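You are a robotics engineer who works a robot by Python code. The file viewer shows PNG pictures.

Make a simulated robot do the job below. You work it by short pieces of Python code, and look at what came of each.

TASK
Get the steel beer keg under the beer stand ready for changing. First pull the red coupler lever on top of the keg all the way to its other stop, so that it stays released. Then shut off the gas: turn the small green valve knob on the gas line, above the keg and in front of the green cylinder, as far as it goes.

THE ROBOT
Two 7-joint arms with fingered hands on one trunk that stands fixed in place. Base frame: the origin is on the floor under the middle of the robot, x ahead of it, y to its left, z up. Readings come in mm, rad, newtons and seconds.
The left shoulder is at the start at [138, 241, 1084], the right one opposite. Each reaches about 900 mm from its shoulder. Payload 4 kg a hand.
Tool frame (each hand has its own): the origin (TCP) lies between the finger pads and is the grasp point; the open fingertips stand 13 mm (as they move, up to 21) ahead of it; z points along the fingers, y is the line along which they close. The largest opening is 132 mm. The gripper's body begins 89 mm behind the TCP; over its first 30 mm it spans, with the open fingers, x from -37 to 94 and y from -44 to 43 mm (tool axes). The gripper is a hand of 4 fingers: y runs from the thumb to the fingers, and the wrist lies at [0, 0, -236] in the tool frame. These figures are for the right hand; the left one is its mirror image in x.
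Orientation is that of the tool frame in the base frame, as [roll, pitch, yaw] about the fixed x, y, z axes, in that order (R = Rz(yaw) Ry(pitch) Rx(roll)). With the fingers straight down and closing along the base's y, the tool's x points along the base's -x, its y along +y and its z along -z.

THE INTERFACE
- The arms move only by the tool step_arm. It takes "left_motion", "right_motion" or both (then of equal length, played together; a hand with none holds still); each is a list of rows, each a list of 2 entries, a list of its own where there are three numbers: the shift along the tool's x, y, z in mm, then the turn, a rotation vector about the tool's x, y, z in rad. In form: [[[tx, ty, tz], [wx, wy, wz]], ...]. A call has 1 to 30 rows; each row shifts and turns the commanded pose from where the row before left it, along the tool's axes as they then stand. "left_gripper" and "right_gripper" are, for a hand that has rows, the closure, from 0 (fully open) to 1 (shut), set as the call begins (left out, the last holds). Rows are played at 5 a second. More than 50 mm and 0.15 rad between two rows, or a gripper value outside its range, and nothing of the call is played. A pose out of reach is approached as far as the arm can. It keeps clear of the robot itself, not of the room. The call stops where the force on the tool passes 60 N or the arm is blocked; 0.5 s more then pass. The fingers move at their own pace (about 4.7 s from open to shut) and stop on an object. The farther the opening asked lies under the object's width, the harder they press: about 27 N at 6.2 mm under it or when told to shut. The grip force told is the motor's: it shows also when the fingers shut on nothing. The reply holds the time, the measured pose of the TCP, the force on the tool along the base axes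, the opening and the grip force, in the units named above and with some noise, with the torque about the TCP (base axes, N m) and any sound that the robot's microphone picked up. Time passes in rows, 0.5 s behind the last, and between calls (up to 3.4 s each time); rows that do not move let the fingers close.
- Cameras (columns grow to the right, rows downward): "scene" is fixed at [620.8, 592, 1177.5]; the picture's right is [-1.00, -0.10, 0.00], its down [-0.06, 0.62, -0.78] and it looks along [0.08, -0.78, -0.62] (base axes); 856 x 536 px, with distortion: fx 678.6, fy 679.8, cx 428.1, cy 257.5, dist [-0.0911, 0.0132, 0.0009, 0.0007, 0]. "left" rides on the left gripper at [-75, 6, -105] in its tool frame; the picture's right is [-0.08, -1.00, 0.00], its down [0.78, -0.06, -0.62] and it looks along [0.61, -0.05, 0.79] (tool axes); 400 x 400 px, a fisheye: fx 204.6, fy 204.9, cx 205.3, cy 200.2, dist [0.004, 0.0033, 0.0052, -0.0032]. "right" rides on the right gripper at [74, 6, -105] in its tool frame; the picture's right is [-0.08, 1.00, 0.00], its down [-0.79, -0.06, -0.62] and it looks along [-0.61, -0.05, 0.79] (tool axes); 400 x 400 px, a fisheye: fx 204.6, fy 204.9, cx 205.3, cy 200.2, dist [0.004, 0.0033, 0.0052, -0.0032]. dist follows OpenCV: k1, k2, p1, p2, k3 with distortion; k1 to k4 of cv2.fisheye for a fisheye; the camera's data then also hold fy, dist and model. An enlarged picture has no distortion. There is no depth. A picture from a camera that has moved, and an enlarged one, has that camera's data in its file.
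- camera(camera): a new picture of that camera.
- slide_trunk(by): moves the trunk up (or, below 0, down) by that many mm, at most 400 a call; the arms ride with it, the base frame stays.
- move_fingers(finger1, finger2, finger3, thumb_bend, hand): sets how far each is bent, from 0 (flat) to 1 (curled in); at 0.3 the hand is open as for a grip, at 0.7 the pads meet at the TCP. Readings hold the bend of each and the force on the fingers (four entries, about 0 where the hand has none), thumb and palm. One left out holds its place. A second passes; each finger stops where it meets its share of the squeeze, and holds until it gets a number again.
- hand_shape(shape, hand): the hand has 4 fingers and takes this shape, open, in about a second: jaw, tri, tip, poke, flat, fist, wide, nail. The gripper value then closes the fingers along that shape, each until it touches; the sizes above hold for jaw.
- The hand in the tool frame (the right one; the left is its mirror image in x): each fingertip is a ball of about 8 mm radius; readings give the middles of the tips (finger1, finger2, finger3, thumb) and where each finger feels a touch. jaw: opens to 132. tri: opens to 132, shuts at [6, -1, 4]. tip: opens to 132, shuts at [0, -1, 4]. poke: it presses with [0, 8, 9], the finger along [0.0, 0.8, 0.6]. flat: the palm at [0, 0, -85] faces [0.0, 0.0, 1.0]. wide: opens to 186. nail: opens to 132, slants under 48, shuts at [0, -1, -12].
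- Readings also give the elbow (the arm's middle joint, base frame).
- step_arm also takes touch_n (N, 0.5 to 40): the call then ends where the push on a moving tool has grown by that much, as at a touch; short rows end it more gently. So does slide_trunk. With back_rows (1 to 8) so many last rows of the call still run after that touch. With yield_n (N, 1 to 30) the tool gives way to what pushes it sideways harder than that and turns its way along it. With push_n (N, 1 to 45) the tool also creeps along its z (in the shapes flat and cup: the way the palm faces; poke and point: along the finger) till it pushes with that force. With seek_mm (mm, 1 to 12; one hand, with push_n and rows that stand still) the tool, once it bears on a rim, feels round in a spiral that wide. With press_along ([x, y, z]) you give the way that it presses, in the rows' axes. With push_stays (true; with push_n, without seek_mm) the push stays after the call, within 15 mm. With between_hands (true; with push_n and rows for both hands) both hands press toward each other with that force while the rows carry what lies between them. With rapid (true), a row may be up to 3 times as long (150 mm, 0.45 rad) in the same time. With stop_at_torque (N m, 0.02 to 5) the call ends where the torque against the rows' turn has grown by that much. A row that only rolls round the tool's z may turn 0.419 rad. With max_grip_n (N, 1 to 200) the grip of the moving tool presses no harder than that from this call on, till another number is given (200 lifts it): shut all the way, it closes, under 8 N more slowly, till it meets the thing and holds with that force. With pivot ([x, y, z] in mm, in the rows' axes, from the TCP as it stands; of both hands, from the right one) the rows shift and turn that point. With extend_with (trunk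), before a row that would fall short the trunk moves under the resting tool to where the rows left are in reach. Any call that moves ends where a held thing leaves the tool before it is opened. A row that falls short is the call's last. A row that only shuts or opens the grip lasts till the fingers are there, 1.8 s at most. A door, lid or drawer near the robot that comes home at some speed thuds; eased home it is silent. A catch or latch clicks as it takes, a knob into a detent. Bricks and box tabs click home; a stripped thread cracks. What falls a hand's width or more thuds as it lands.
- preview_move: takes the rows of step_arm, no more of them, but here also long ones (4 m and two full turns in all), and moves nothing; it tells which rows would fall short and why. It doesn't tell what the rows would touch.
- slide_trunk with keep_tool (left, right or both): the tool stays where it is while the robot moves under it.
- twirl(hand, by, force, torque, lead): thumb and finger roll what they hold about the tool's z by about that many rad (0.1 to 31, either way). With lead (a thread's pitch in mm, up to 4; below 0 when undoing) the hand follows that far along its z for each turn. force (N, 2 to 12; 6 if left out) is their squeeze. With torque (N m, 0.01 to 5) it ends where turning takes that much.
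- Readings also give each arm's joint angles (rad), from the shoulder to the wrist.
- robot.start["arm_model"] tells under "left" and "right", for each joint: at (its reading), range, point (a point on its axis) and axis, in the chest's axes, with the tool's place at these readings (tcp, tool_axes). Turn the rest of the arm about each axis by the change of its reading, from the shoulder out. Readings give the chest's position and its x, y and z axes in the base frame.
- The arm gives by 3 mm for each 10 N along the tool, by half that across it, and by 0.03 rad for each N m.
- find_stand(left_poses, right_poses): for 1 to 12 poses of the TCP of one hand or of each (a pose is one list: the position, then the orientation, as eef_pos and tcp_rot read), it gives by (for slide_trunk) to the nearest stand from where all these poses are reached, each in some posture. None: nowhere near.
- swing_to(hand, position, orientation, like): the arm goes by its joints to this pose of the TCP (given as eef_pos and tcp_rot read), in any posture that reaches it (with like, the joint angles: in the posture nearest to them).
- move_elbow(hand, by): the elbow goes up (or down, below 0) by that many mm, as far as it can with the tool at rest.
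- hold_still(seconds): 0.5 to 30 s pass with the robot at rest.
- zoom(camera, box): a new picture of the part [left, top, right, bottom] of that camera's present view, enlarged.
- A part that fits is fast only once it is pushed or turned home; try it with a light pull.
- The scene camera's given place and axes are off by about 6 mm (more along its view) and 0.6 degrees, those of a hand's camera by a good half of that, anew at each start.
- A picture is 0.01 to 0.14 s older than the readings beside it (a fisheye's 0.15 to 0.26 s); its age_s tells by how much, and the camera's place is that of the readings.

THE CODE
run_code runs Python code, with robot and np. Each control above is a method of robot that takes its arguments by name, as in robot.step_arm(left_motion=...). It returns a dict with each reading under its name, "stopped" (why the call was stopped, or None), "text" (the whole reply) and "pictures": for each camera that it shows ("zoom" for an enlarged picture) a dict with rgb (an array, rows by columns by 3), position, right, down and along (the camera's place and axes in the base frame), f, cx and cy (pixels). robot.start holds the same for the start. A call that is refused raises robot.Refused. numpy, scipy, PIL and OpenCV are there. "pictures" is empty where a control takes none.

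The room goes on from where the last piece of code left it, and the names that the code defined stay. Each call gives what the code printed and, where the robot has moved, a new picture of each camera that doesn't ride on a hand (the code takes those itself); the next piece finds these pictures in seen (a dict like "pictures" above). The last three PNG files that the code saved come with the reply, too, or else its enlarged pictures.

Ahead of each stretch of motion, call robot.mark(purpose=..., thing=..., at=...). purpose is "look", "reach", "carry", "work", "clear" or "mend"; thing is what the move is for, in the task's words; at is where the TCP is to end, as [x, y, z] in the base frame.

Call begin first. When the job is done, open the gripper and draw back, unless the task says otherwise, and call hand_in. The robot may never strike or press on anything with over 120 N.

Request:
begin()

```text
The code runs in /workdir/runs/start0.
clock: 0.0
left_eef_pos: [574.0, 234.8, 896.9]
left_tcp_rot: [3.14, 0.0, -3.141]
left_contact_force: [-0.2, 0.5, 0.3]
left_wrist_torque: [0.0, -0.02, 0.01]
left_finger_gap: 131.7
left_grip_force: 0.1
left_shape: jaw
left_bend: [0.3, 0.3, 0.3, 0.3]
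left_finger forces: [0.1, 0.0, 0.0, 0.0, 0.0, 0.1]
left_fingertips: [[-22.4, 73.9, 5.0], [-0.2, 73.7, 5.6], [22.9, 74.3, 5.5], [-0.1, -76.4, 3.6]]
left_joint angles: [2.925, -0.026, -0.002, 1.88, 0.037, -0.695, 1.555]
left_elbow: [346.9, 233.0, 1357.3]
right_eef_pos: [560.1, -306.2, 835.6]
right_tcp_rot: [3.141, -0.001, 3.141]
right_contact_force: [-0.6, -0.6, 0.6]
right_wrist_torque: [0.02, -0.04, 0.01]
right_finger_gap: 131.8
right_grip_force: 0.0
right_shape: jaw
right_bend: [0.3, 0.3, 0.3, 0.3]
right_finger forces: [0.0, 0.0, 0.0, 0.1, 0.0, 0.0]
right_fingertips: [[23.4, 73.6, 4.5], [0.4, 73.6, 4.9], [-23.5, 73.7, 5.2], [0.4, -74.6, 4.4]]
right_joint angles: [2.82, 0.168, -0.063, 1.93, -0.18, -0.534, -1.569]
right_elbow: [376.0, -299.9, 1330.3]
trunk travel left (down, up): [-101.0, 250.0]
chest position: [119.7, 0.1, 1090.1]
chest axes: [[0.939, 0.0002, -0.3438], [-0.0002, 1.0, 0.0], [0.3438, 0.0001, 0.939]]
at 0 s; pictures: scene
```

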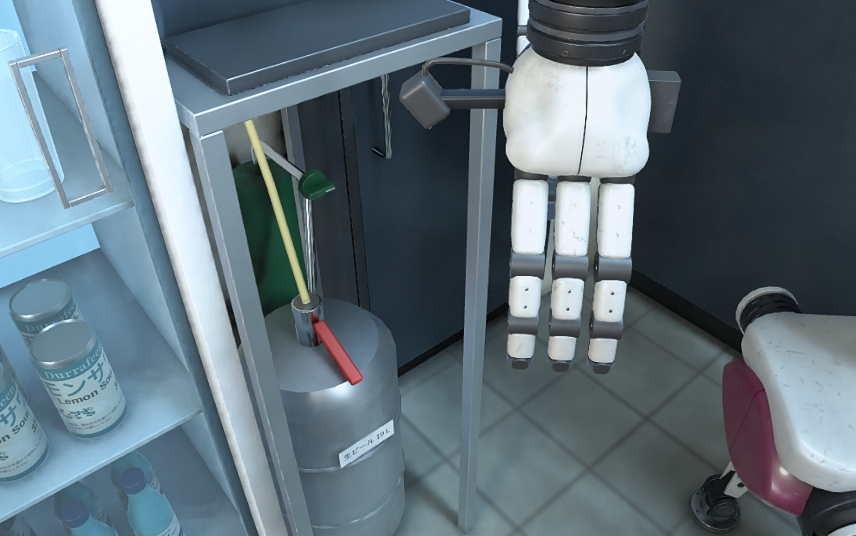

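```python
from PIL import Image
import json
print(robot.start.keys())
print(robot.start['arm_model'])
def save(p,name,scale=1):
    im=Image.fromarray(np.asarray(p['rgb']).astype(np.uint8))
    if scale!=1: im=im.resize((int(im.width*scale),int(im.height*scale)),Image.LANCZOS)
    im.save(name)
z=robot.zoom(camera='scene',box=[230,130,410,400])
print(z['text']); zp=z['pictures']['zoom']; print({k:v for k,v in zp.items() if k!='rgb'})
save(zp,'z1.png')
L0=robot.camera(camera='left')['pictures']['left']; R0=robot.camera(camera='right')['pictures']['right']
print({k:v for k,v in L0.items() if k!='rgb'})
save(L0,'L0.png',2);save(R0,'R0.png',2)
S0=robot.start['pictures']['scene'];print({k:v for k,v in S0.items() if k!='rgb'})
```

```text
dict_keys(['stopped', 'text', 'clock', 'left_eef_pos', 'left_tcp_rot', 'left_contact_force', 'left_wrist_torque', 'left_finger_gap', 'left_grip_force', 'left_shape', 'left_bend', 'left_finger forces', 'left_fingertips', 'left_joint angles', 'left_elbow', 'right_eef_pos', 'right_tcp_rot', 'right_contact_force', 'right_wrist_torque', 'right_finger_gap', 'right_grip_force', 'right_shape', 'right_bend', 'right_finger forces', 'right_fingertips', 'right_joint angles', 'right_elbow', 'trunk travel left (down, up)', 'chest position', 'chest axes', 'pictures', 'arm_model'])
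{'left': {'at': [2.92552, -0.02653, -0.00244, 1.87989, 0.037, -0.69482, 1.55456], 'range': [[-1.15192, 2.96706], [-0.40143, 2.56563], [-2.56563, 2.56563], [0.03491, 2.51327], [-2.86234, 2.86234], [-2.00713, 2.00713], [-3.00197, 3.00197]], 'point': [[20.0, 170.2, 0.0], [20.0, 241.2, 0.0], [42.1, 238.5, 100.5], [123.3, 232.2, 328.6], [226.2, 232.5, 304.1], [412.6, 234.7, 196.1], [431.5, 234.7, 144.5]], 'axis': [[0.0, -1.0, 0.0], [-0.9768, 0.0, 0.2143], [-0.2142, 0.0265, -0.9764], [0.0032, 0.9996, 0.0264], [-0.8653, -0.0104, 0.5012], [0.0153, -0.9999, 0.0056], [-0.3438, 0.0, 0.939]], 'slides': [False, False, False, False, False, False, False], 'tcp': [493.9, 234.7, -25.8], 'tool_axes': [[-0.939, -0.0001, -0.3438], [-0.0001, 1.0, -0.0001], [0.3438, 0.0, -0.939]]}, 'right': {'at': [2.82063, 0.16738, -0.06248, 1.93103, -0.18029, -0.53372, -1.5687], 'range': [[-1.15192, 2.96706], [-0.40143, 2.56563], [-2.56563, 2.56563], [0.03491, 2.51327], [-2.86234, 2.86234], [-2.00713, 2.00713], [-3.00197, 3.00197]], 'point': [[20.0, -170.2, 0.0], [20.0, -241.2, 0.0], [52.0, -258.3, 96.3], [155.5, -300.2, 311.2], [252.9, -305.5, 270.1], [419.5, -305.3, 133.6], [438.4, -305.3, 82.0]], 'axis': [[0.0, -1.0, 0.0], [0.9489, 0.0, -0.3155], [0.3111, -0.1665, 0.9357], [0.1118, 0.9841, 0.138], [0.7735, 0.001, -0.6338], [0.0019, -1.0, 0.0007], [0.3435, 0.0, -0.9391]], 'slides': [False, False, False, False, False, False, False], 'tcp': [500.7, -305.3, -88.3], 'tool_axes': [[-0.9391, 0.0001, -0.3435], [0.0001, 1.0, 0.0], [0.3435, 0.0, -0.9391]]}}
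1.97 times; it has an f, cx and cy of its own
{'position': array([ 620.8,  592. , 1177.5]), 'right': array([-0.9953, -0.0972,  0.    ]), 'down': array([-0.0607,  0.6217, -0.7809]), 'along': array([ 0.0759, -0.7772, -0.6246]), 'f': 1335.0, 'cx': 643.0, 'cy': 253.4, 'age_s': 0.052}
{'position': array([ 649.4,  240.1, 1000. ]), 'right': array([ 7.82e-02, -9.97e-01, -1.00e-04]), 'down': array([-0.784 , -0.0616,  0.6177]), 'along': array([-0.6159, -0.0483, -0.7863]), 'f': 204.6, 'cx': 205.3, 'cy': 200.2, 'fy': 204.9, 'dist': array([ 0.004 ,  0.0033,  0.0052, -0.0032]), 'model': 'fisheye', 'age_s': 0.16}
{'position': array([ 620.8,  592. , 1177.5]), 'right': array([-0.9953, -0.0972,  0.    ]), 'down': array([-0.0607,  0.6217, -0.7809]), 'along': array([ 0.0759, -0.7772, -0.6246]), 'f': 678.6, 'cx': 428.1, 'cy': 257.5, 'fy': 679.8, 'dist': array([-0.0911,  0.0132,  0.0009,  0.0007,  0.    ]), 'model': 'radial', 'age_s': 0.052}
at 0 s; pictures: z1.png, L0.png, R0.png
```

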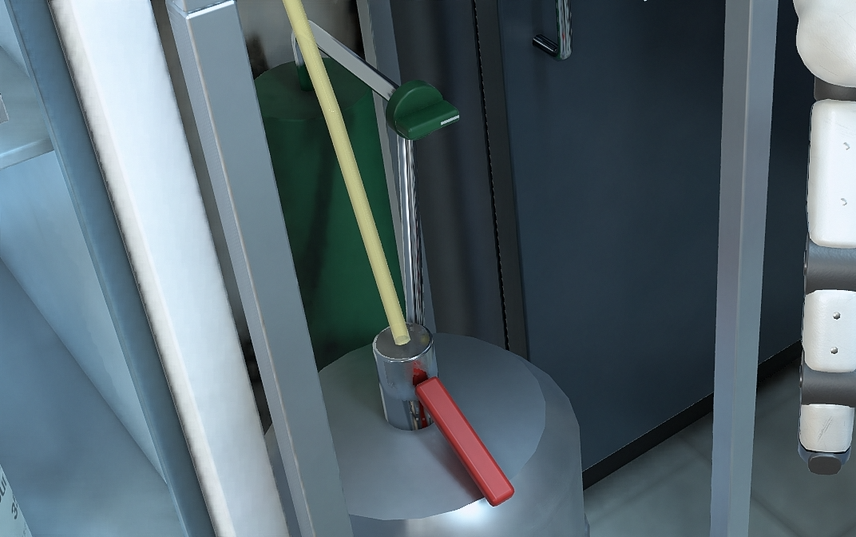

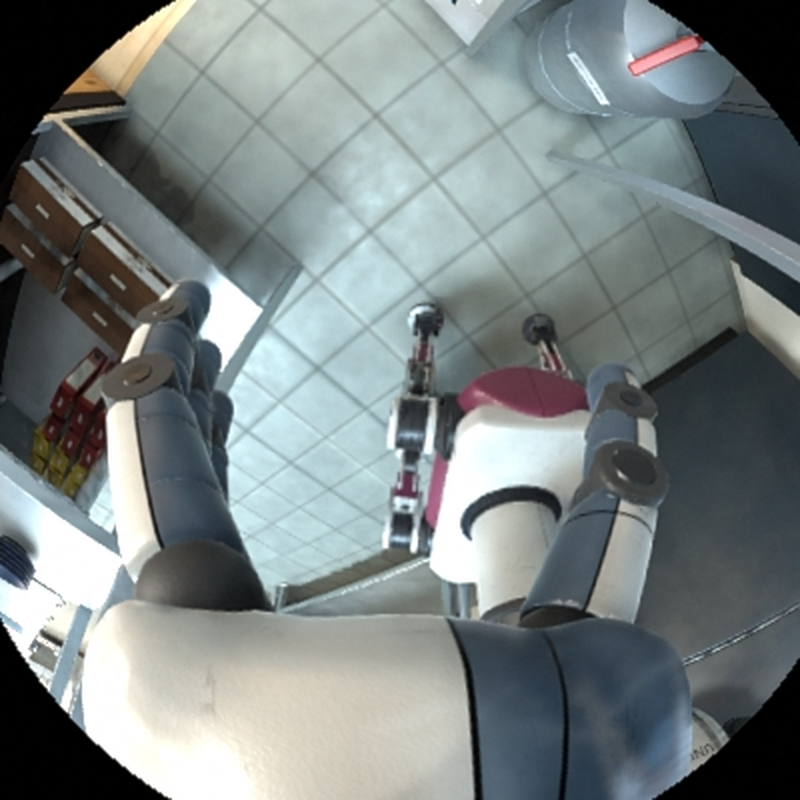

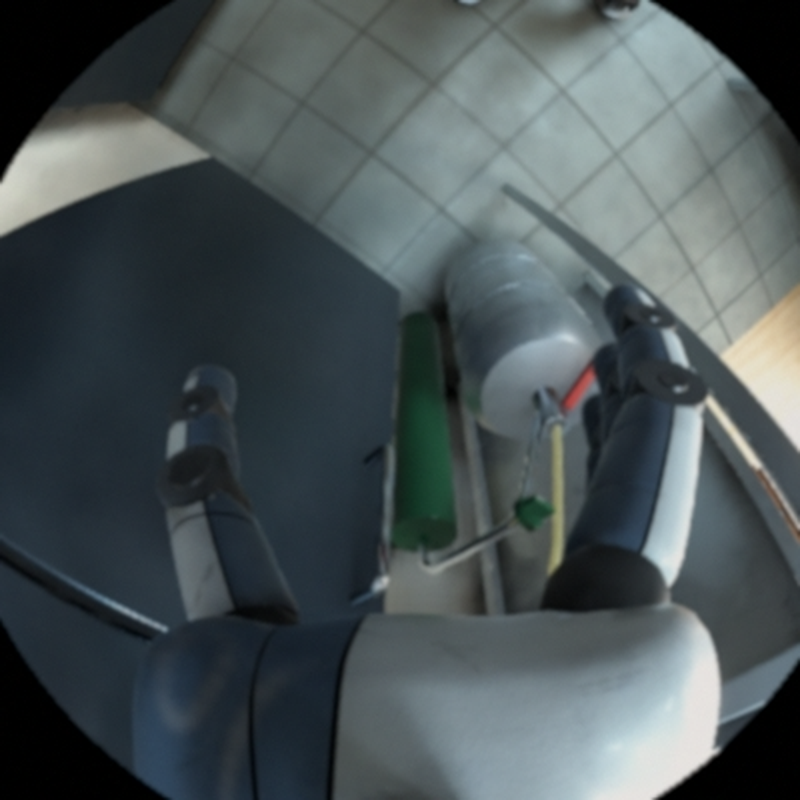

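```python
import cv2
from scipy.spatial.transform import Rotation as Rot
def ray(p,u,v):
    f=p['f'];fy=p.get('fy',f)
    K=np.array([[f,0,p['cx']],[0,fy,p['cy']],[0,0,1.]])
    pt=np.array([[[u,v]]],float)
    m=p.get('model')
    if m=='fisheye':
        xd=(u-p['cx'])/f; yd=(v-p['cy'])/fy; td=np.hypot(xd,yd); k=p['dist']; t=td
        for i in range(30): t=td/(1+k[0]*t**2+k[1]*t**4+k[2]*t**6+k[3]*t**8)
        d=np.array([np.sin(t)*xd/td,np.sin(t)*yd/td,np.cos(t)])
    elif m=='radial':
        x,y=cv2.undistortPoints(pt,K,np.array(p['dist']))[0,0]; d=np.array([x,y,1])
    else: d=np.array([(u-p['cx'])/f,(v-p['cy'])/fy,1])
    d=d[0]*np.array(p['right'])+d[1]*np.array(p['down'])+d[2]*np.array(p['along'])
    return np.array(p['position'],float),d/np.linalg.norm(d)
def proj(p,X):
    d=np.array(X,float)-p['position']; c=np.array([d@p['right'],d@p['down'],d@p['along']])
    f=p['f'];fy=p.get('fy',f);m=p.get('model')
    if m=='fisheye':
        r=np.hypot(c[0],c[1]);t=np.arctan2(r,c[2]);k=p['dist'];td=t*(1+k[0]*t**2+k[1]*t**4+k[2]*t**6+k[3]*t**8)
        return np.array([p['cx']+f*td*c[0]/r,p['cy']+fy*td*c[1]/r])
    x,y=c[0]/c[2],c[1]/c[2]
    if m=='radial':
        k1,k2,p1,p2,k3=p['dist'];r2=x*x+y*y;s=1+k1*r2+k2*r2*r2+k3*r2**3
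        x,y=x*s+2*p1*x*y+p2*(r2+2*x*x),y*s+p1*(r2+2*y*y)+2*p2*x*y
    return np.array([p['cx']+f*x,p['cy']+fy*y])
def tri(*obs):
    A=np.zeros((3,3));b=np.zeros(3);rs=[ray(*o) for o in obs]
    for o,d in rs:
        M=np.eye(3)-np.outer(d,d);A+=M;b+=M@o
    X=np.linalg.solve(A,b)
    return X.round(1),[round(float(np.linalg.norm(np.cross(X-o,d))),1) for o,d in rs]
def onz(p,u,v,z):
    o,d=ray(p,u,v);return (o+d*(z-o[2])/d[2]).round(1)
Zl=robot.zoom(camera='scene',box=[270,285,400,395])['pictures']['zoom'];save(Zl,'Zl.png')
Zk=robot.zoom(camera='scene',box=[270,150,360,220])['pictures']['zoom'];save(Zk,'Zk.png')
ZR=robot.zoom(camera='right',box=[220,170,320,290])['pictures']['zoom'];save(ZR,'ZR.png',2)
print(Zl['rgb'].shape,Zk['rgb'].shape,ZR['rgb'].shape)
```

```text
(537, 856, 3) (537, 856, 3) (400, 400, 3)
at 0 s; pictures: Zl.png, Zk.png, ZR.png
```

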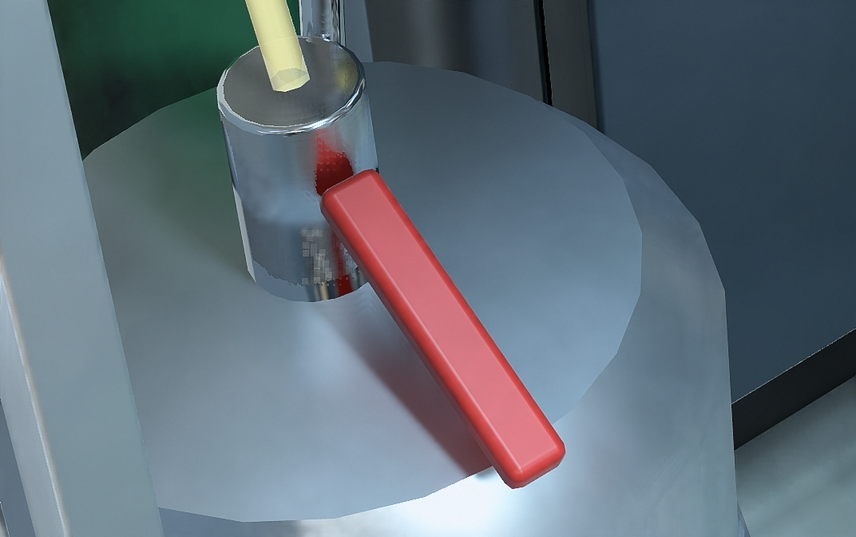

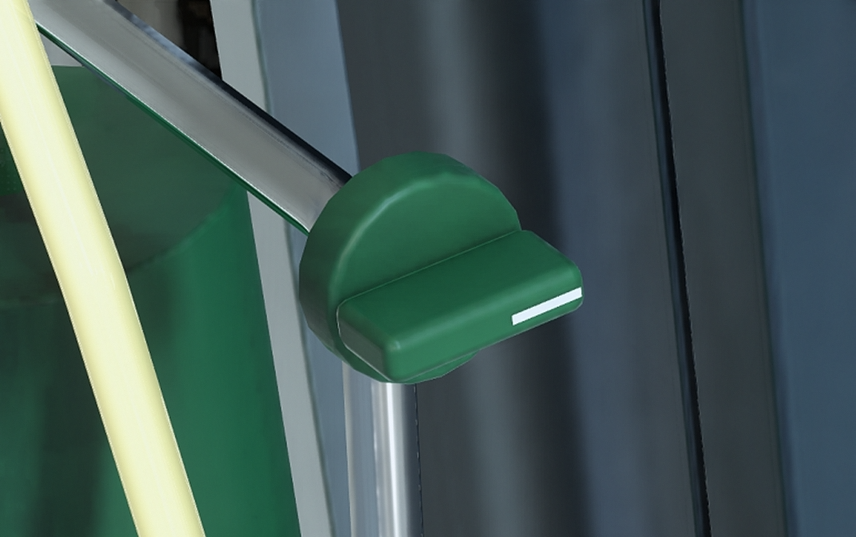

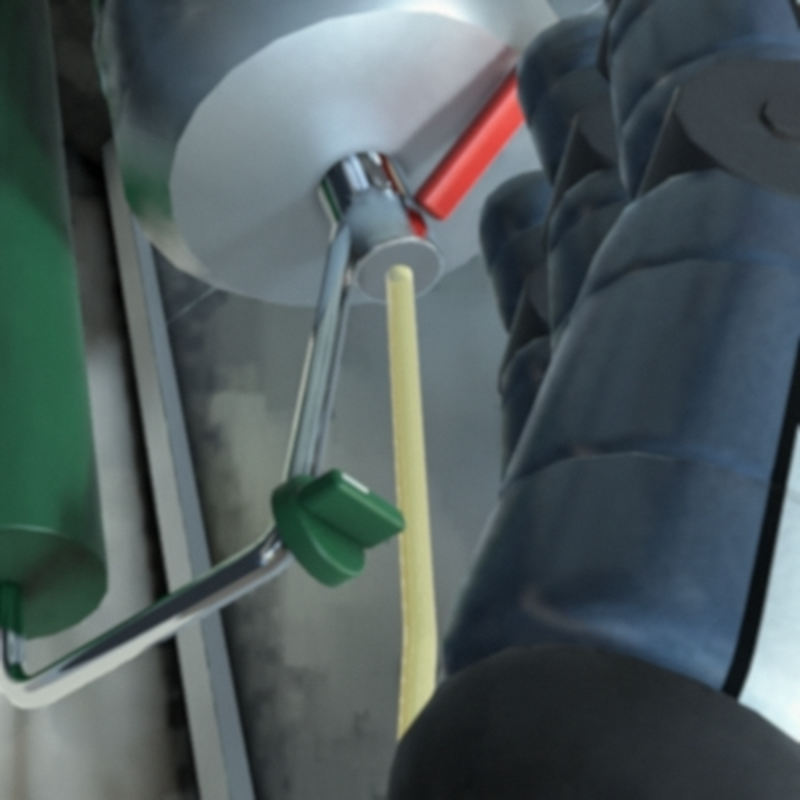

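```python
ZL=robot.zoom(camera='left',box=[295,0,375,70])['pictures']['zoom'];save(ZL,'ZL.png',2)
print('coupler top',tri((Zl,290,82),(ZR,399/2,270/2)))
print('lever root top',tri((Zl,349,181),(ZR,432/2,210/2)))
print('mark outer',tri((Zk,581,292),(ZR,343/2,475/2)))
print('mark inner',tri((Zk,513,320),(ZR,367/2,492/2)))
print('wing other end',tri((Zk,393,365),(ZR,404/2,520/2)))
print('lever tip',tri((Zl,540,466),(L0,632/2,69/2)))
print('leg foot',tri((S0,465,531),(L0,550/2,156/2),(R0,505/2,188/2)), onz(S0,465,531,0))
```

```text
coupler top (array([ 872.8, -115.6,  518.4]), [7.0, 7.0])
lever root top (array([853.1, -96.5, 497.6]), [7.3, 7.3])
mark outer (array([ 830.7, -186.8,  670.9]), [6.1, 6.1])
mark inner (array([ 841.2, -176.7,  670.8]), [6.2, 6.2])
wing other end (array([ 859.4, -160.5,  670.7]), [6.3, 6.3])
lever tip (array([790.4, -50. , 425.9]), [4.5, 4.5])
leg foot (array([626.3, -91.8, -22.9]), [13.8, 8.8, 10.8]) [616.2 -68.3   0. ]
at 0 s; pictures: ZL.png
```

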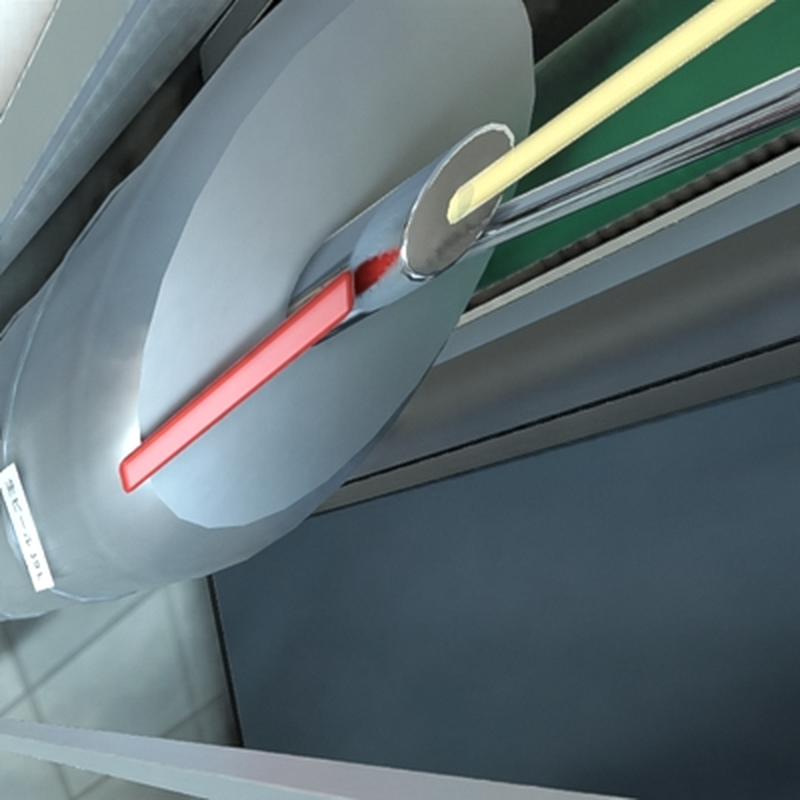

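```python
print('coupler top',tri((Zl,290,82),(ZR,399/2,270/2),(ZL,459/2,202/2)))
print('lever root top',tri((Zl,349,181),(ZR,432/2,210/2),(ZL,352/2,290/2)))
print('lever tip',tri((Zl,540,466),(ZL,124/2,476/2)))
ZF=robot.zoom(camera='scene',box=[390,300,770,536])['pictures']['zoom'];save(ZF,'ZF.png',1.5)
ZLF=robot.zoom(camera='left',box=[230,30,370,170])['pictures']['zoom'];save(ZLF,'ZLF.png',2)
ZRF=robot.zoom(camera='right',box=[150,0,330,150])['pictures']['zoom'];save(ZRF,'ZRF.png',2)
```

```text
coupler top (array([ 871.6, -117.2,  520.3]), [8.1, 6.3, 3.2])
lever root top (array([851.8, -98.2, 499.7]), [8.4, 6.7, 3.5])
lever tip (array([789.2, -47.9, 428. ]), [3.8, 3.8])
at 0 s; pictures: ZF.png, ZLF.png, ZRF.png
```

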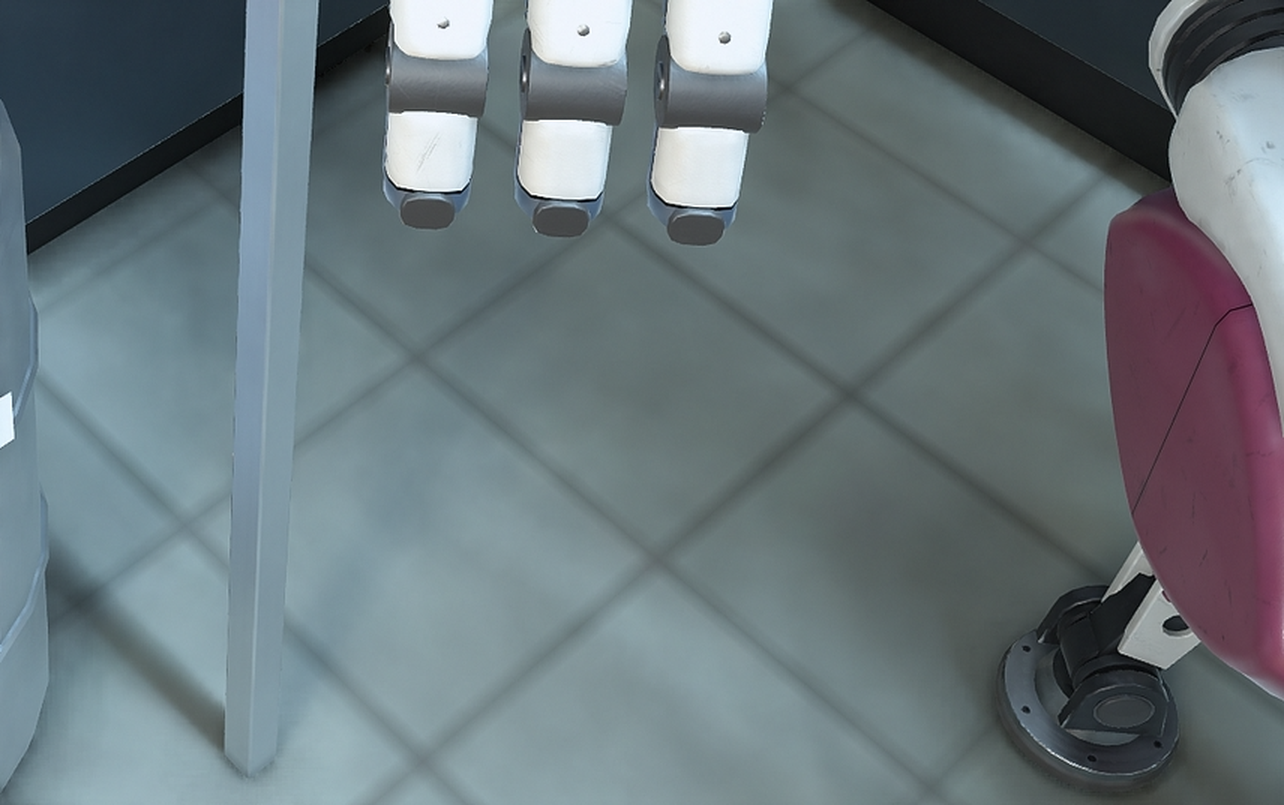

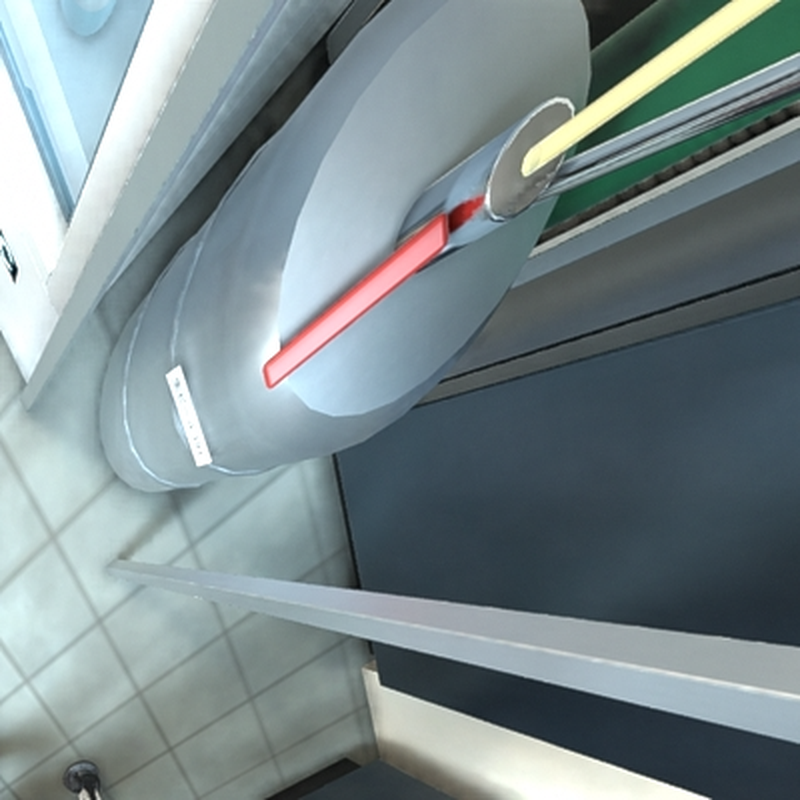

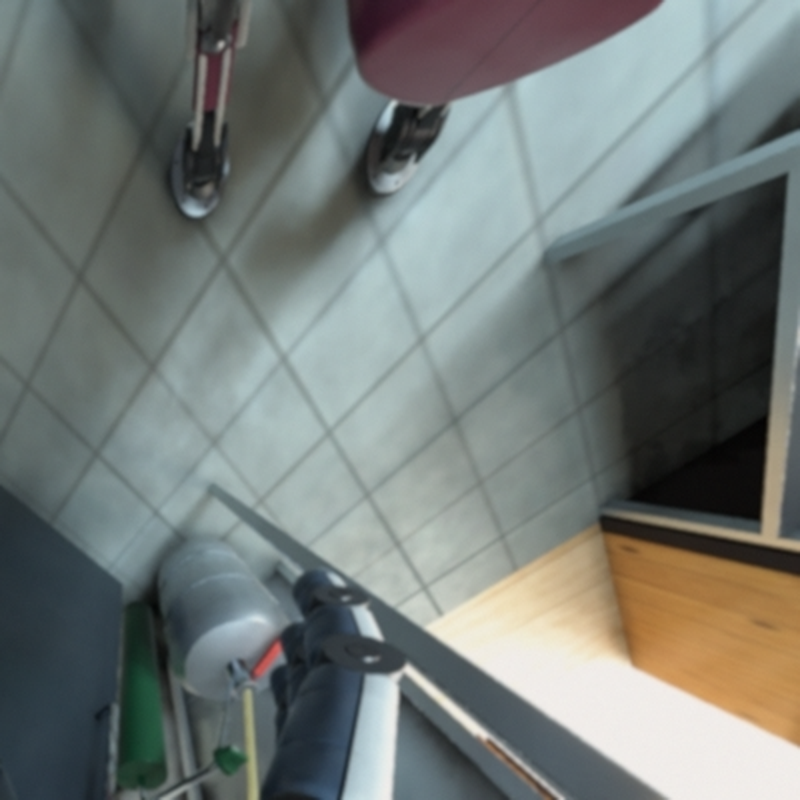

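```python
sf=[(415,358),(654,561),(847,394),(1025,245),(184,525),(421,760),(610,217),(785,90)]
for u,v in sf:
    X=onz(ZF,u/1.5,v/1.5,0);print((u,v),X,(2*proj(ZLF,X)).round(),(2*proj(ZRF,X)).round(),(2*proj(L0,X)).round(),(2*proj(R0,X)).round())
ZLF2=robot.zoom(camera='left',box=[235,55,345,165])['pictures']['zoom'];save(ZLF2,'ZLF2.png',2)
ZRF2=robot.zoom(camera='right',box=[150,20,260,130])['pictures']['zoom'];save(ZRF2,'ZRF2.png',2)
for u,v in sf:
    X=onz(ZF,u/1.5,v/1.5,0);print((u,v),X,(2*proj(ZLF2,X)).round(),(2*proj(ZRF2,X)).round())
```

```text
(415, 358) [ 521.3 -366.5    0. ] [214. 636.] [103. 445.] [637. 218.] [380. 145.]
(654, 561) [ 376.6 -224.8    0. ] [130. 696.] [160. 356.] [578. 258.] [442.  77.]
(847, 394) [ 239.7 -364.4    0. ] [163. 752.] [ 85. 262.] [609. 310.] [369.  23.]
(1025, 245) [  95.6 -507.6    0. ] [190. 801.] [-16. 133.] [632. 357.] [295. -23.]
(184, 525) [ 664.3 -222.5    0. ] [180. 551.] [163. 504.] [601. 153.] [450. 202.]
(421, 760) [519.1 -81.2   0. ] [ 90. 626.] [221. 432.] [538. 197.] [511. 139.]
(610, 217) [ 383.  -505.8    0. ] [241. 702.] [ 32. 374.] [663. 274.] [309.  94.]
(785, 90) [ 242.2 -648.     0. ] [264. 759.] [-59. 282.] [682. 323.] [239.  50.]
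(415, 358) [ 521.3 -366.5    0. ] [471. 474.] [323. 472.]
(654, 561) [ 376.6 -224.8    0. ] [280. 611.] [489. 213.]
(847, 394) [ 239.7 -364.4    0. ] [353. 738.] [271. -59.]
(1025, 245) [  95.6 -507.6    0. ] [416. 850.] [ -25. -435.]
(184, 525) [ 664.3 -222.5    0. ] [393. 280.] [497. 645.]
(421, 760) [519.1 -81.2   0. ] [189. 451.] [666. 436.]
(610, 217) [ 383.  -505.8    0. ] [532. 626.] [117. 265.]
(785, 90) [ 242.2 -648.     0. ] [584. 754.] [-149.   -1.]
at 0 s; pictures: ZLF2.png, ZRF2.png
```

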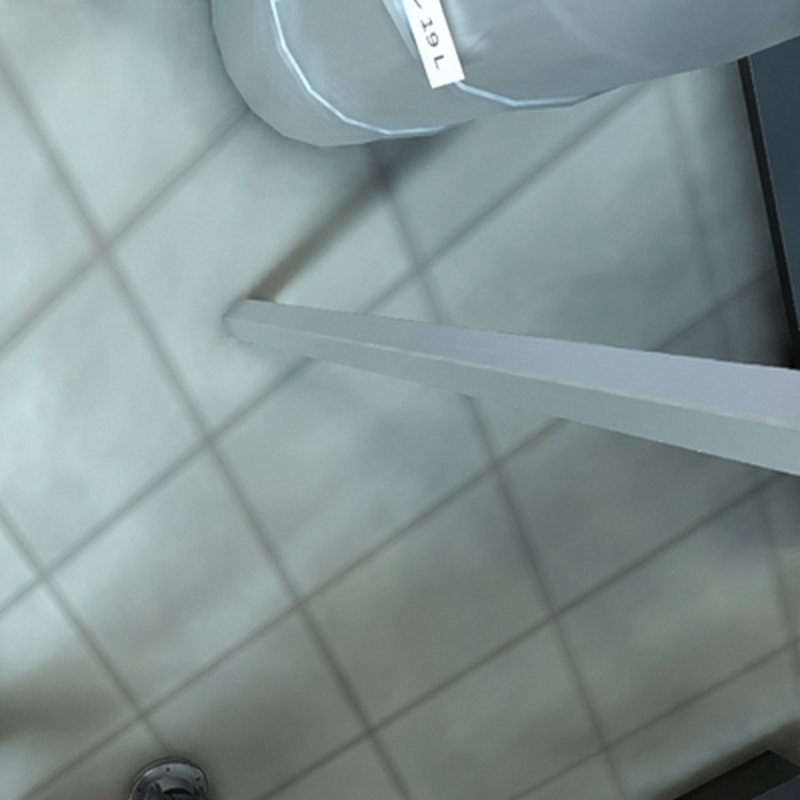

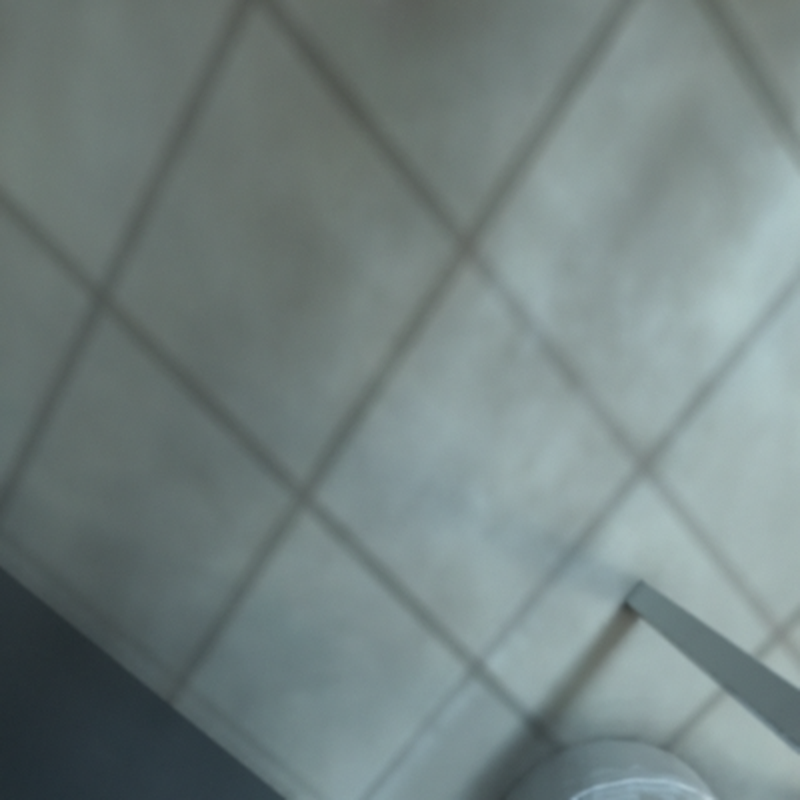

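```python
from scipy.optimize import least_squares
def Rof(r,h): return Rot.from_euler('xyz',r[h+'_tcp_rot']).as_matrix()
def tag(p,cam,r=None):
    p['cam']=cam; p['R']=np.eye(3) if cam=='scene' else Rof(r,cam); return p
for p in (S0,zp,Zl,Zk,ZF): tag(p,'scene')
for p in (L0,ZL,ZLF,ZLF2): tag(p,'left',robot.start)
for p in (R0,ZR,ZRF,ZRF2): tag(p,'right',robot.start)
CE={c:np.zeros(6) for c in('scene','left','right')}
def cor(p,ce=None):
    e=(ce or CE)[p['cam']]; q=dict(p); R=p['R']; D=Rot.from_rotvec(R@e[3:]).as_matrix()
    q['position']=p['position']+R@e[:3]
    for k in('right','down','along'): q[k]=D@p[k]
    return q
def o(p,u,v,s=1): return (p,(u+0.5)/s-0.5,(v+0.5)/s-0.5)
PTS={
 'f1':([o(ZF,415,358,1.5),o(ZLF2,497,463,2),o(ZRF2,305,497,2)],0),
 'f2':([o(ZF,654,561,1.5),o(ZLF2,301,601,2),o(ZRF2,467,249,2)],0),
 'f3':([o(ZF,847,394,1.5),o(ZLF2,372,731,2),o(ZRF2,255,-3,2)],0),
 'f5':([o(ZF,184,525,1.5),o(ZLF2,419,267,2),o(ZRF2,477,668,2)],0),
 'f6':([o(ZF,421,760,1.5),o(ZLF2,210,439,2),o(ZRF2,646,467,2)],0),
 'f7':([o(ZF,610,217,1.5),o(ZLF2,555,615,2),o(ZRF2,103,298,2)],0),
 'f8':([o(ZF,785,90,1.5),o(ZLF2,607,746,2)],0),
 'ctop':([o(Zl,290,80),o(ZR,399,272,2),o(ZL,459,202,2)],None),
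 'mo':([o(Zk,581,292),o(ZR,343,475,2)],None),
 'mi':([o(Zk,513,320),o(ZR,367,492,2)],None),
 'tip':([o(Zl,540,466),o(ZL,124,476,2)],None),
}
KNOWN=[]
RL=Rof(robot.start,'left')
for t,uv in zip(robot.start['left_fingertips'][:3],[(427,195),(560,202),(694,210)]):
    X=np.array(robot.start['left_eef_pos'])+RL@np.array(t); print(X,proj(ZF,X)*1.5,uv); KNOWN.append((X,o(ZF,*uv,1.5),np.array([3,8])))
def ba():
    global CE
    names=list(PTS); x0=np.concatenate([np.zeros(18)]+[tri(*PTS[n][0])[0] for n in names])
    def un(x): return {c:x[6*i:6*i+6]*np.array([1,1,1,.001,.001,.001]) for i,c in enumerate(('scene','left','right'))}
    def res(x):
        ce=un(x); r=[]
        r+=list(x[0:3]/4.5)+list(x[3:6]/7.)+list(x[6:9]/2.5)+list(x[9:12]/4.5)+list(x[12:15]/2.5)+list(x[15:18]/4.5)
        for i,n in enumerate(names):
            X=x[18+3*i:21+3*i]
            for p,u,v in PTS[n][0]:
                sig=max(0.7,p['f']*(0.0008 if p['cam']=='scene' else 0.002))
                r+=list((proj(cor(p,ce),X)-[u,v])/sig)
            if PTS[n][1] is not None: r.append((X[2]-PTS[n][1])/0.5)
        for X,(p,u,v),s in KNOWN: r+=list((proj(cor(p,ce),X)-[u,v])/s)
        return np.array(r)
    s=least_squares(res,x0); CE=un(s.x); print('cost',s.cost,len(s.fun)-len(x0)); print(s.x[:18].reshape(3,6).round(1))
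    cov=np.linalg.inv(s.jac.T@s.jac); sd=np.sqrt(np.diag(cov))
    for i,n in enumerate(names): print(n,s.x[18+3*i:21+3*i].round(1),sd[18+3*i:21+3*i].round(1))
ba()
def T(*obs): return tri(*[(cor(p),u,v) for p,u,v in obs])
ZT=tag(robot.zoom(camera='scene',box=[140,0,540,200])['pictures']['zoom'],'scene');save(ZT,'ZT.png',1.5)
```

```text
[596.3561943  308.721132   892.01770339] [415.58213863 132.15818193] (427, 195)
[574.15631617 308.50893097 891.41738562] [540.19986292 142.36589847] (560, 202)
[551.05596473 309.09508054 891.51834109] [671.69535983 153.48303586] (694, 210)
cost 14.710253423360745 38
[[ -1.1 -11.6  -1.2  -4.   -9.4   3. ]
 [ -0.8  -1.   -2.6  -1.8  -1.4   1.8]
 [  1.2   0.4  -2.    1.3   4.6  -3.2]]
f1 [ 533.4 -385.7   -0. ] [3.2 3.5 0.5]
f2 [ 3.890e+02 -2.424e+02 -1.000e-01] [3.2 3.2 0.5]
f3 [ 254.7 -380.6    0. ] [3.4 3.5 0.5]
f5 [ 6.768e+02 -2.410e+02 -1.000e-01] [3.1 3.3 0.5]
f6 [ 5.318e+02 -9.770e+01  1.000e-01] [3.  3.  0.5]
f7 [ 395.8 -523.7    0. ] [3.4 3.8 0.5]
f8 [ 255.7 -666.7   -0. ] [4.1 4.7 0.5]
ctop [ 871.  -118.4  526.6] [2.1 2.6 1.9]
mo [ 830.1 -188.2  676.7] [2.  2.4 1.8]
mi [ 840.4 -178.2  676.6] [2.  2.5 1.8]
tip [785.1 -30.1 466.6] [2.3 4.1 4.9]
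at 0 s; pictures: ZT.png
```

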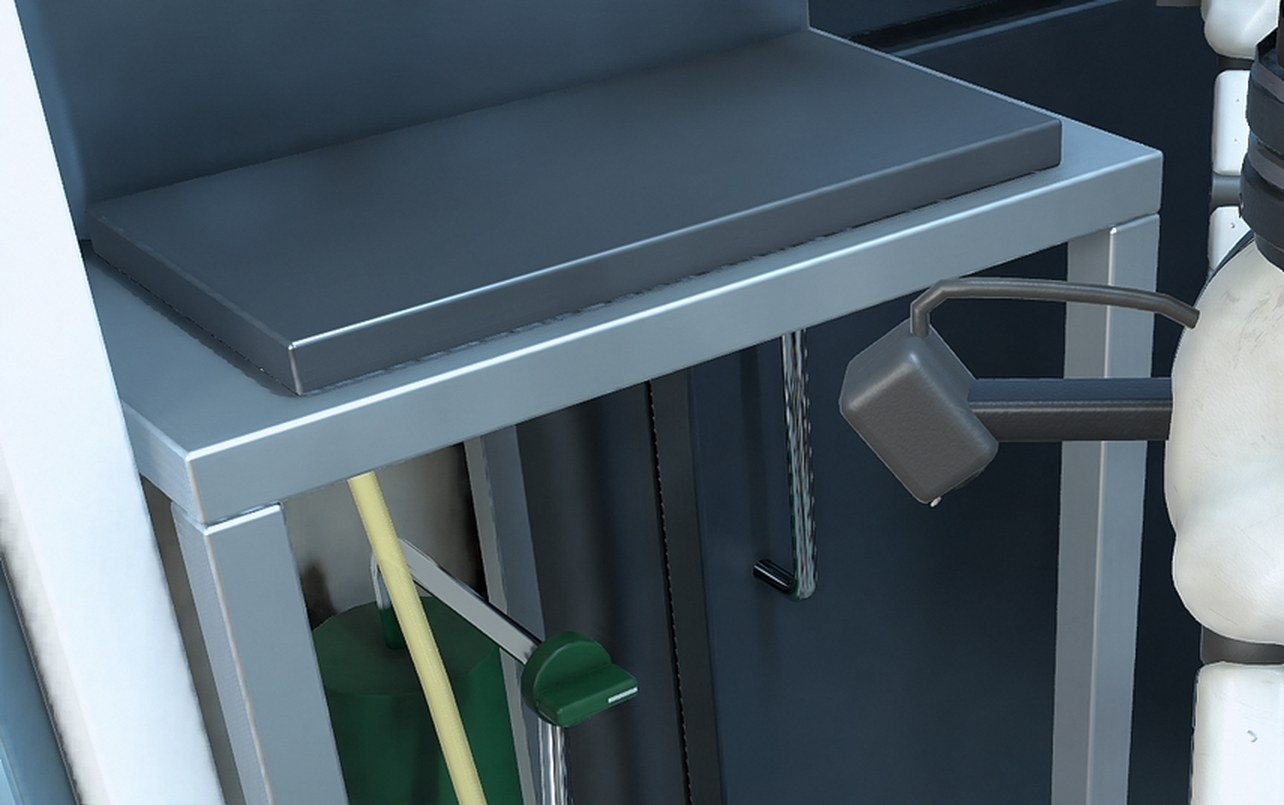

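```python
KNOWN=[(X,(p,u,v-12),np.array([4,14])) for X,(p,u,v),s in KNOWN]
ba()
def Z(p,u,v,z,s=1): q=o(p,u,v,s); return onz(cor(p),q[1],q[2],z)
def onpl(p,u,v,P,N,s=1):
    q=o(p,u,v,s);a,d=ray(cor(p),q[1],q[2]);return a+d*((P-a)@N)/(d@N)
C=T(*PTS['ctop'][0])[0]
ang=np.radians(135);n=np.array([np.cos(ang),np.sin(ang),0]);t=np.array([np.sin(ang),-np.cos(ang),0]);up=np.array([0,0,1.])
O=np.array([C[0],C[1],0])
def S(X): X=np.array(X)-O;return np.array([X@n,X@t,X[2]]).round(1)
def W(a,b,c): return O+a*n+b*t+c*up
print('C',C)
for nm,uv in dict(l=(225,755),m=(249,776),r=(276,760)).items(): X=Z(ZF,*uv,0,1.5);print('right leg',nm,X,S(X))
print('left leg',S(Z(ZLF,28,408,0,2)))
F=Z(ZF,249,776,0,1.5)
for nm,uv in dict(tl=(188,458),bl=(203,523),tr=(1162,153),br=(1160,210),legLin=(280,506),legRin=(1113,230),tray=(292,346)).items(): print(nm,S(onpl(ZT,*uv,F,n,1.5)))
for nm,ob in dict(root=(Zl,349,181,1),tip=(Zl,540,462,1),rootL=(ZL,352,290,2),tipL=(ZL,124,476,2),rootR=(ZR,432,210,2)).items(): print(nm,S(onpl(*ob[:3],O,t,ob[3])))
for nm,ob in dict(a=(ZR,417,200,2),b=(ZR,440,220,2),c=(ZR,515,72,2),d=(ZR,525,122,2)).items(): print(nm,S(onpl(*ob[:3],O,t,ob[3])))
for k in('mo','mi'): print(k,S(T(*PTS[k][0])[0]))
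print(S(T(o(Zk,393,365),o(ZR,404,520,2))[0]))
for z in (440,450,460):
  P=np.array([S(Z(Zl,u,v,z)) for u,v in [(85,157),(160,108),(375,62),(460,72),(540,100),(600,138),(642,235),(640,295),(615,355),(425,497),(335,517),(247,520),(165,508)]])
  s=least_squares(lambda x:np.hypot(P[:,0]-x[0],P[:,1]-x[1])-x[2],[0,0,100]);print(z,s.x,s.cost)
```

```text
cost 12.335188142359716 38
[[-1.1 -8.  -3.1 -6.1 -9.9  2.4]
 [-1.   0.  -2.1 -2.  -0.9  1.4]
 [ 1.3  1.  -1.2  0.5  4.4 -3.1]]
f1 [ 533.4 -384.3   -0. ] [3.3 3.5 0.5]
f2 [ 3.891e+02 -2.411e+02 -1.000e-01] [3.2 3.2 0.5]
f3 [ 254.8 -379.2    0. ] [3.4 3.5 0.5]
f5 [ 6.767e+02 -2.397e+02 -1.000e-01] [3.1 3.3 0.5]
f6 [ 5.319e+02 -9.630e+01  1.000e-01] [3.  3.  0.5]
f7 [ 395.9 -522.4    0. ] [3.5 3.8 0.5]
f8 [ 255.6 -665.6   -0. ] [4.1 4.7 0.5]
ctop [ 871.3 -117.3  525.5] [2.1 2.6 2. ]
mo [ 830.3 -187.2  675.6] [2.  2.5 1.9]
mi [ 840.7 -177.2  675.5] [2.  2.5 1.9]
tip [785.7 -30.1 463.7] [2.3 4.1 5. ]
C [ 871.6 -117.4  525.7]
right leg l [641.9 -89.3   0. ] [ 182.3 -142.6    0. ]
right leg m [627.6 -78.    0. ] [ 200.4 -144.7    0. ]
right leg r [613. -89.   0.] [ 202.9 -162.8    0. ]
left leg [196.5 146.3   0. ]
tl [200.4 162.5 946.4]
bl [200.4 162.7 929.1]
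tr [ 200.4 -161.4  947.4]
br [ 200.4 -162.   929.2]
legLin [200.4 142.8 927. ]
legRin [ 200.4 -141.6  927.6]
tray [200.4 131.4 965.9]
root [ 28.1  -0.  505.4]
tip [121.4   0.  463.7]
rootL [ 31.6  -0.  510.3]
tipL [119.1  -0.  457.8]
rootR [ 27.3   0.  503.7]
a [ 22.9   0.  491.7]
b [ 28.5   0.  512.5]
c [ 93.3  -0.  457.5]
d [ 84.3  -0.  491. ]
mo [-20.2 -78.6 675.6]
mi [-20.4 -64.1 675.6]
[-21.7 -40.  675.5]
440 [ -4.55035582  -2.85271981 100.31152422] 3.6268072838564294
450 [ 4.70712398  1.49146195 98.96328019] 3.4807779253157216
460 [13.97409485  5.8581151  97.59444888] 3.3498930701707863
at 0 s; pictures: none, as the robot has not moved
```

```python
def plane(p,a,b,s):
    o1,d1=ray(cor(p),*o(p,*a,s)[1:]);_,d2=ray(cor(p),*o(p,*b,s)[1:]);N=np.cross(d1,d2);return o1,N/np.linalg.norm(N)
P,N=plane(zp,(401,338),(293,0),1)
for uv in[(399,272),(408,420),(414,540),(419,640),(410,725)]: print('hose',S(onpl(ZR,*uv,P,N,2)))
# knob
for nm,uv in dict(mo_t=(581,287),mo_b=(581,297),mi=(513,320),ftl=(388,345),fbl=(392,378),ftr=(578,270),fbr=(582,303)).items(): print(nm,S(onpl(Zk,*uv,W(-20.4,0,0),n)))
for nm,uv in dict(a=(345,299),b=(522,230),c=(390,340),d=(574,264)).items(): print(nm,S(Z(Zk,*uv,681.5)))
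# lever top plane
a=np.radians(-24.1);ld=n*np.cos(a)+up*np.sin(a);ln=-n*np.sin(a)+up*np.cos(a)
for uv in[(324,192),(374,169),(565,447),(518,478),(420,335),(470,305)]: print(uv,S(onpl(Zl,*uv,W(28.1,0,505.4),ln)))
for uv in[(321,208),(510,486),(412,350)]: print('bottom',uv,S(onpl(Zl,*uv,W(0,9,0),t)))
def Rtool(pitch,roll=0,yaw=0):
    p=np.radians(pitch);z=-n*np.cos(p)-up*np.sin(p);y=t;x=np.cross(y,z)
    return Rot.from_euler('z',yaw,degrees=True).as_matrix()@np.c_[x,y,z]@Rot.from_euler('z',roll,degrees=True).as_matrix()
def pose(P,R): return [float(v) for v in list(P)+list(Rot.from_matrix(R).as_euler('xyz'))]
for pitch in(20,30,40,50):
    print(pitch,robot.find_stand(left_poses=[pose(W(110,0,462),Rtool(pitch)),pose(W(80,0,575),Rtool(pitch))])['text'])
for roll in(-180,-90,0,90):
    print(roll,robot.find_stand(left_poses=[pose(W(-26,-59,675),Rtool(0,roll))])['text'])
```

```text
hose [-2.000e-01  5.000e-01  5.252e+02]
hose [-23.5   1.2 602.4]
hose [-39.9   1.5 655.4]
hose [-52.    1.7 694.4]
hose [-6.570e+01  2.000e-01  7.234e+02]
mo_t [-20.4 -78.7 676.5]
mo_b [-20.4 -78.5 674.5]
mi [-20.4 -64.2 675.5]
ftl [-20.4 -38.9 680.7]
fbl [-20.4 -38.8 673.9]
ftr [-20.4 -78.5 680.2]
fbr [-20.4 -78.6 673.2]
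a [-37.2 -40.4 681.5]
b [-36.6 -77.1 681.5]
c [-20.5 -39.5 681.5]
d [-20.7 -78.  681.5]
(324, 192) [ 27.6   8.2 505.6]
(374, 169) [ 28.4  -8.5 505.3]
(565, 447) [121.3  -8.7 463.7]
(518, 478) [122.1   8.  463.4]
(420, 335) [ 75.5   8.4 484.2]
(470, 305) [ 74.9  -9.3 484.5]
bottom (321, 208) [ 25.6   9.  498.1]
bottom (510, 486) [118.7   9.  457.7]
bottom (412, 350) [ 70.5   9.  474.3]
20 by: -100.0
30 by: -100.0
40 by: -100.0
50 by: -100.0
solution.py:74: UserWarning: Gimbal lock detected. Setting third angle to zero since it is not possible to uniquely determine all angles.
-180 by: -100.0
-90 by: -100.0
0 by: -100.0
90 by: -100.0
at 0 s; pictures: scene
```

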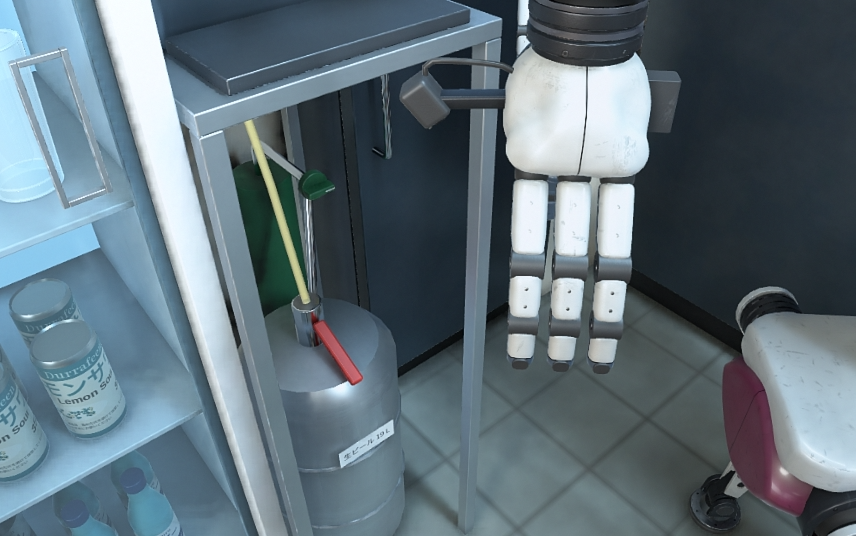

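```python
import warnings;warnings.filterwarnings('ignore');np.set_printoptions(suppress=True)
robot.mark(purpose='reach',thing='red coupler lever',at=[float(v) for v in W(108,0,464)])
r=robot.slide_trunk(by=-100);print(r['text'])
```

```text
clock: 1.9
left_eef_pos: [563.5, 234.6, 669.7]
left_tcp_rot: [-3.136, -0.307, 3.14]
left_contact_force: [0.1, -0.1, 0.3]
left_wrist_torque: [0.0, 0.02, 0.0]
left_finger_gap: 131.7
left_grip_force: 0.0
left_shape: jaw
left_bend: [0.3, 0.3, 0.3, 0.3]
left_finger forces: [0.0, 0.0, 0.0, 0.1, 0.0, 0.1]
left_fingertips: [[-22.4, 73.9, 5.0], [-0.2, 73.7, 5.6], [22.9, 74.3, 5.5], [-0.1, -76.4, 3.6]]
left_joint angles: [2.957, -0.061, -0.03, 1.901, 0.11, -0.688, 1.492]
left_elbow: [488.1, 218.3, 1176.1]
right_eef_pos: [539.2, -305.1, 646.8]
right_tcp_rot: [-3.139, -0.235, 3.141]
right_contact_force: [0.4, 0.7, -0.1]
right_wrist_torque: [-0.01, 0.02, 0.02]
right_finger_gap: 131.8
right_grip_force: 0.0
right_shape: jaw
right_bend: [0.3, 0.3, 0.3, 0.3]
right_finger forces: [0.1, 0.1, 0.0, 0.1, 0.0, 0.0]
right_fingertips: [[23.4, 73.6, 4.5], [0.4, 73.6, 4.9], [-23.5, 73.7, 5.2], [0.4, -74.6, 4.4]]
right_joint angles: [2.96, 0.218, -0.04, 2.014, -0.325, -0.508, -1.447]
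right_elbow: [483.0, -316.8, 1175.8]
trunk travel left (down, up): [-1.0, 350.0]
chest position: [192.6, -0.2, 991.8]
chest axes: [[0.7792, 0.0, -0.6268], [0.0, 1.0, 0.0], [0.6268, 0.0, 0.7792]]
the left hand was carried 11.0 mm aside
the right hand was carried 19.0 mm aside
at 2 s; pictures: scene
```

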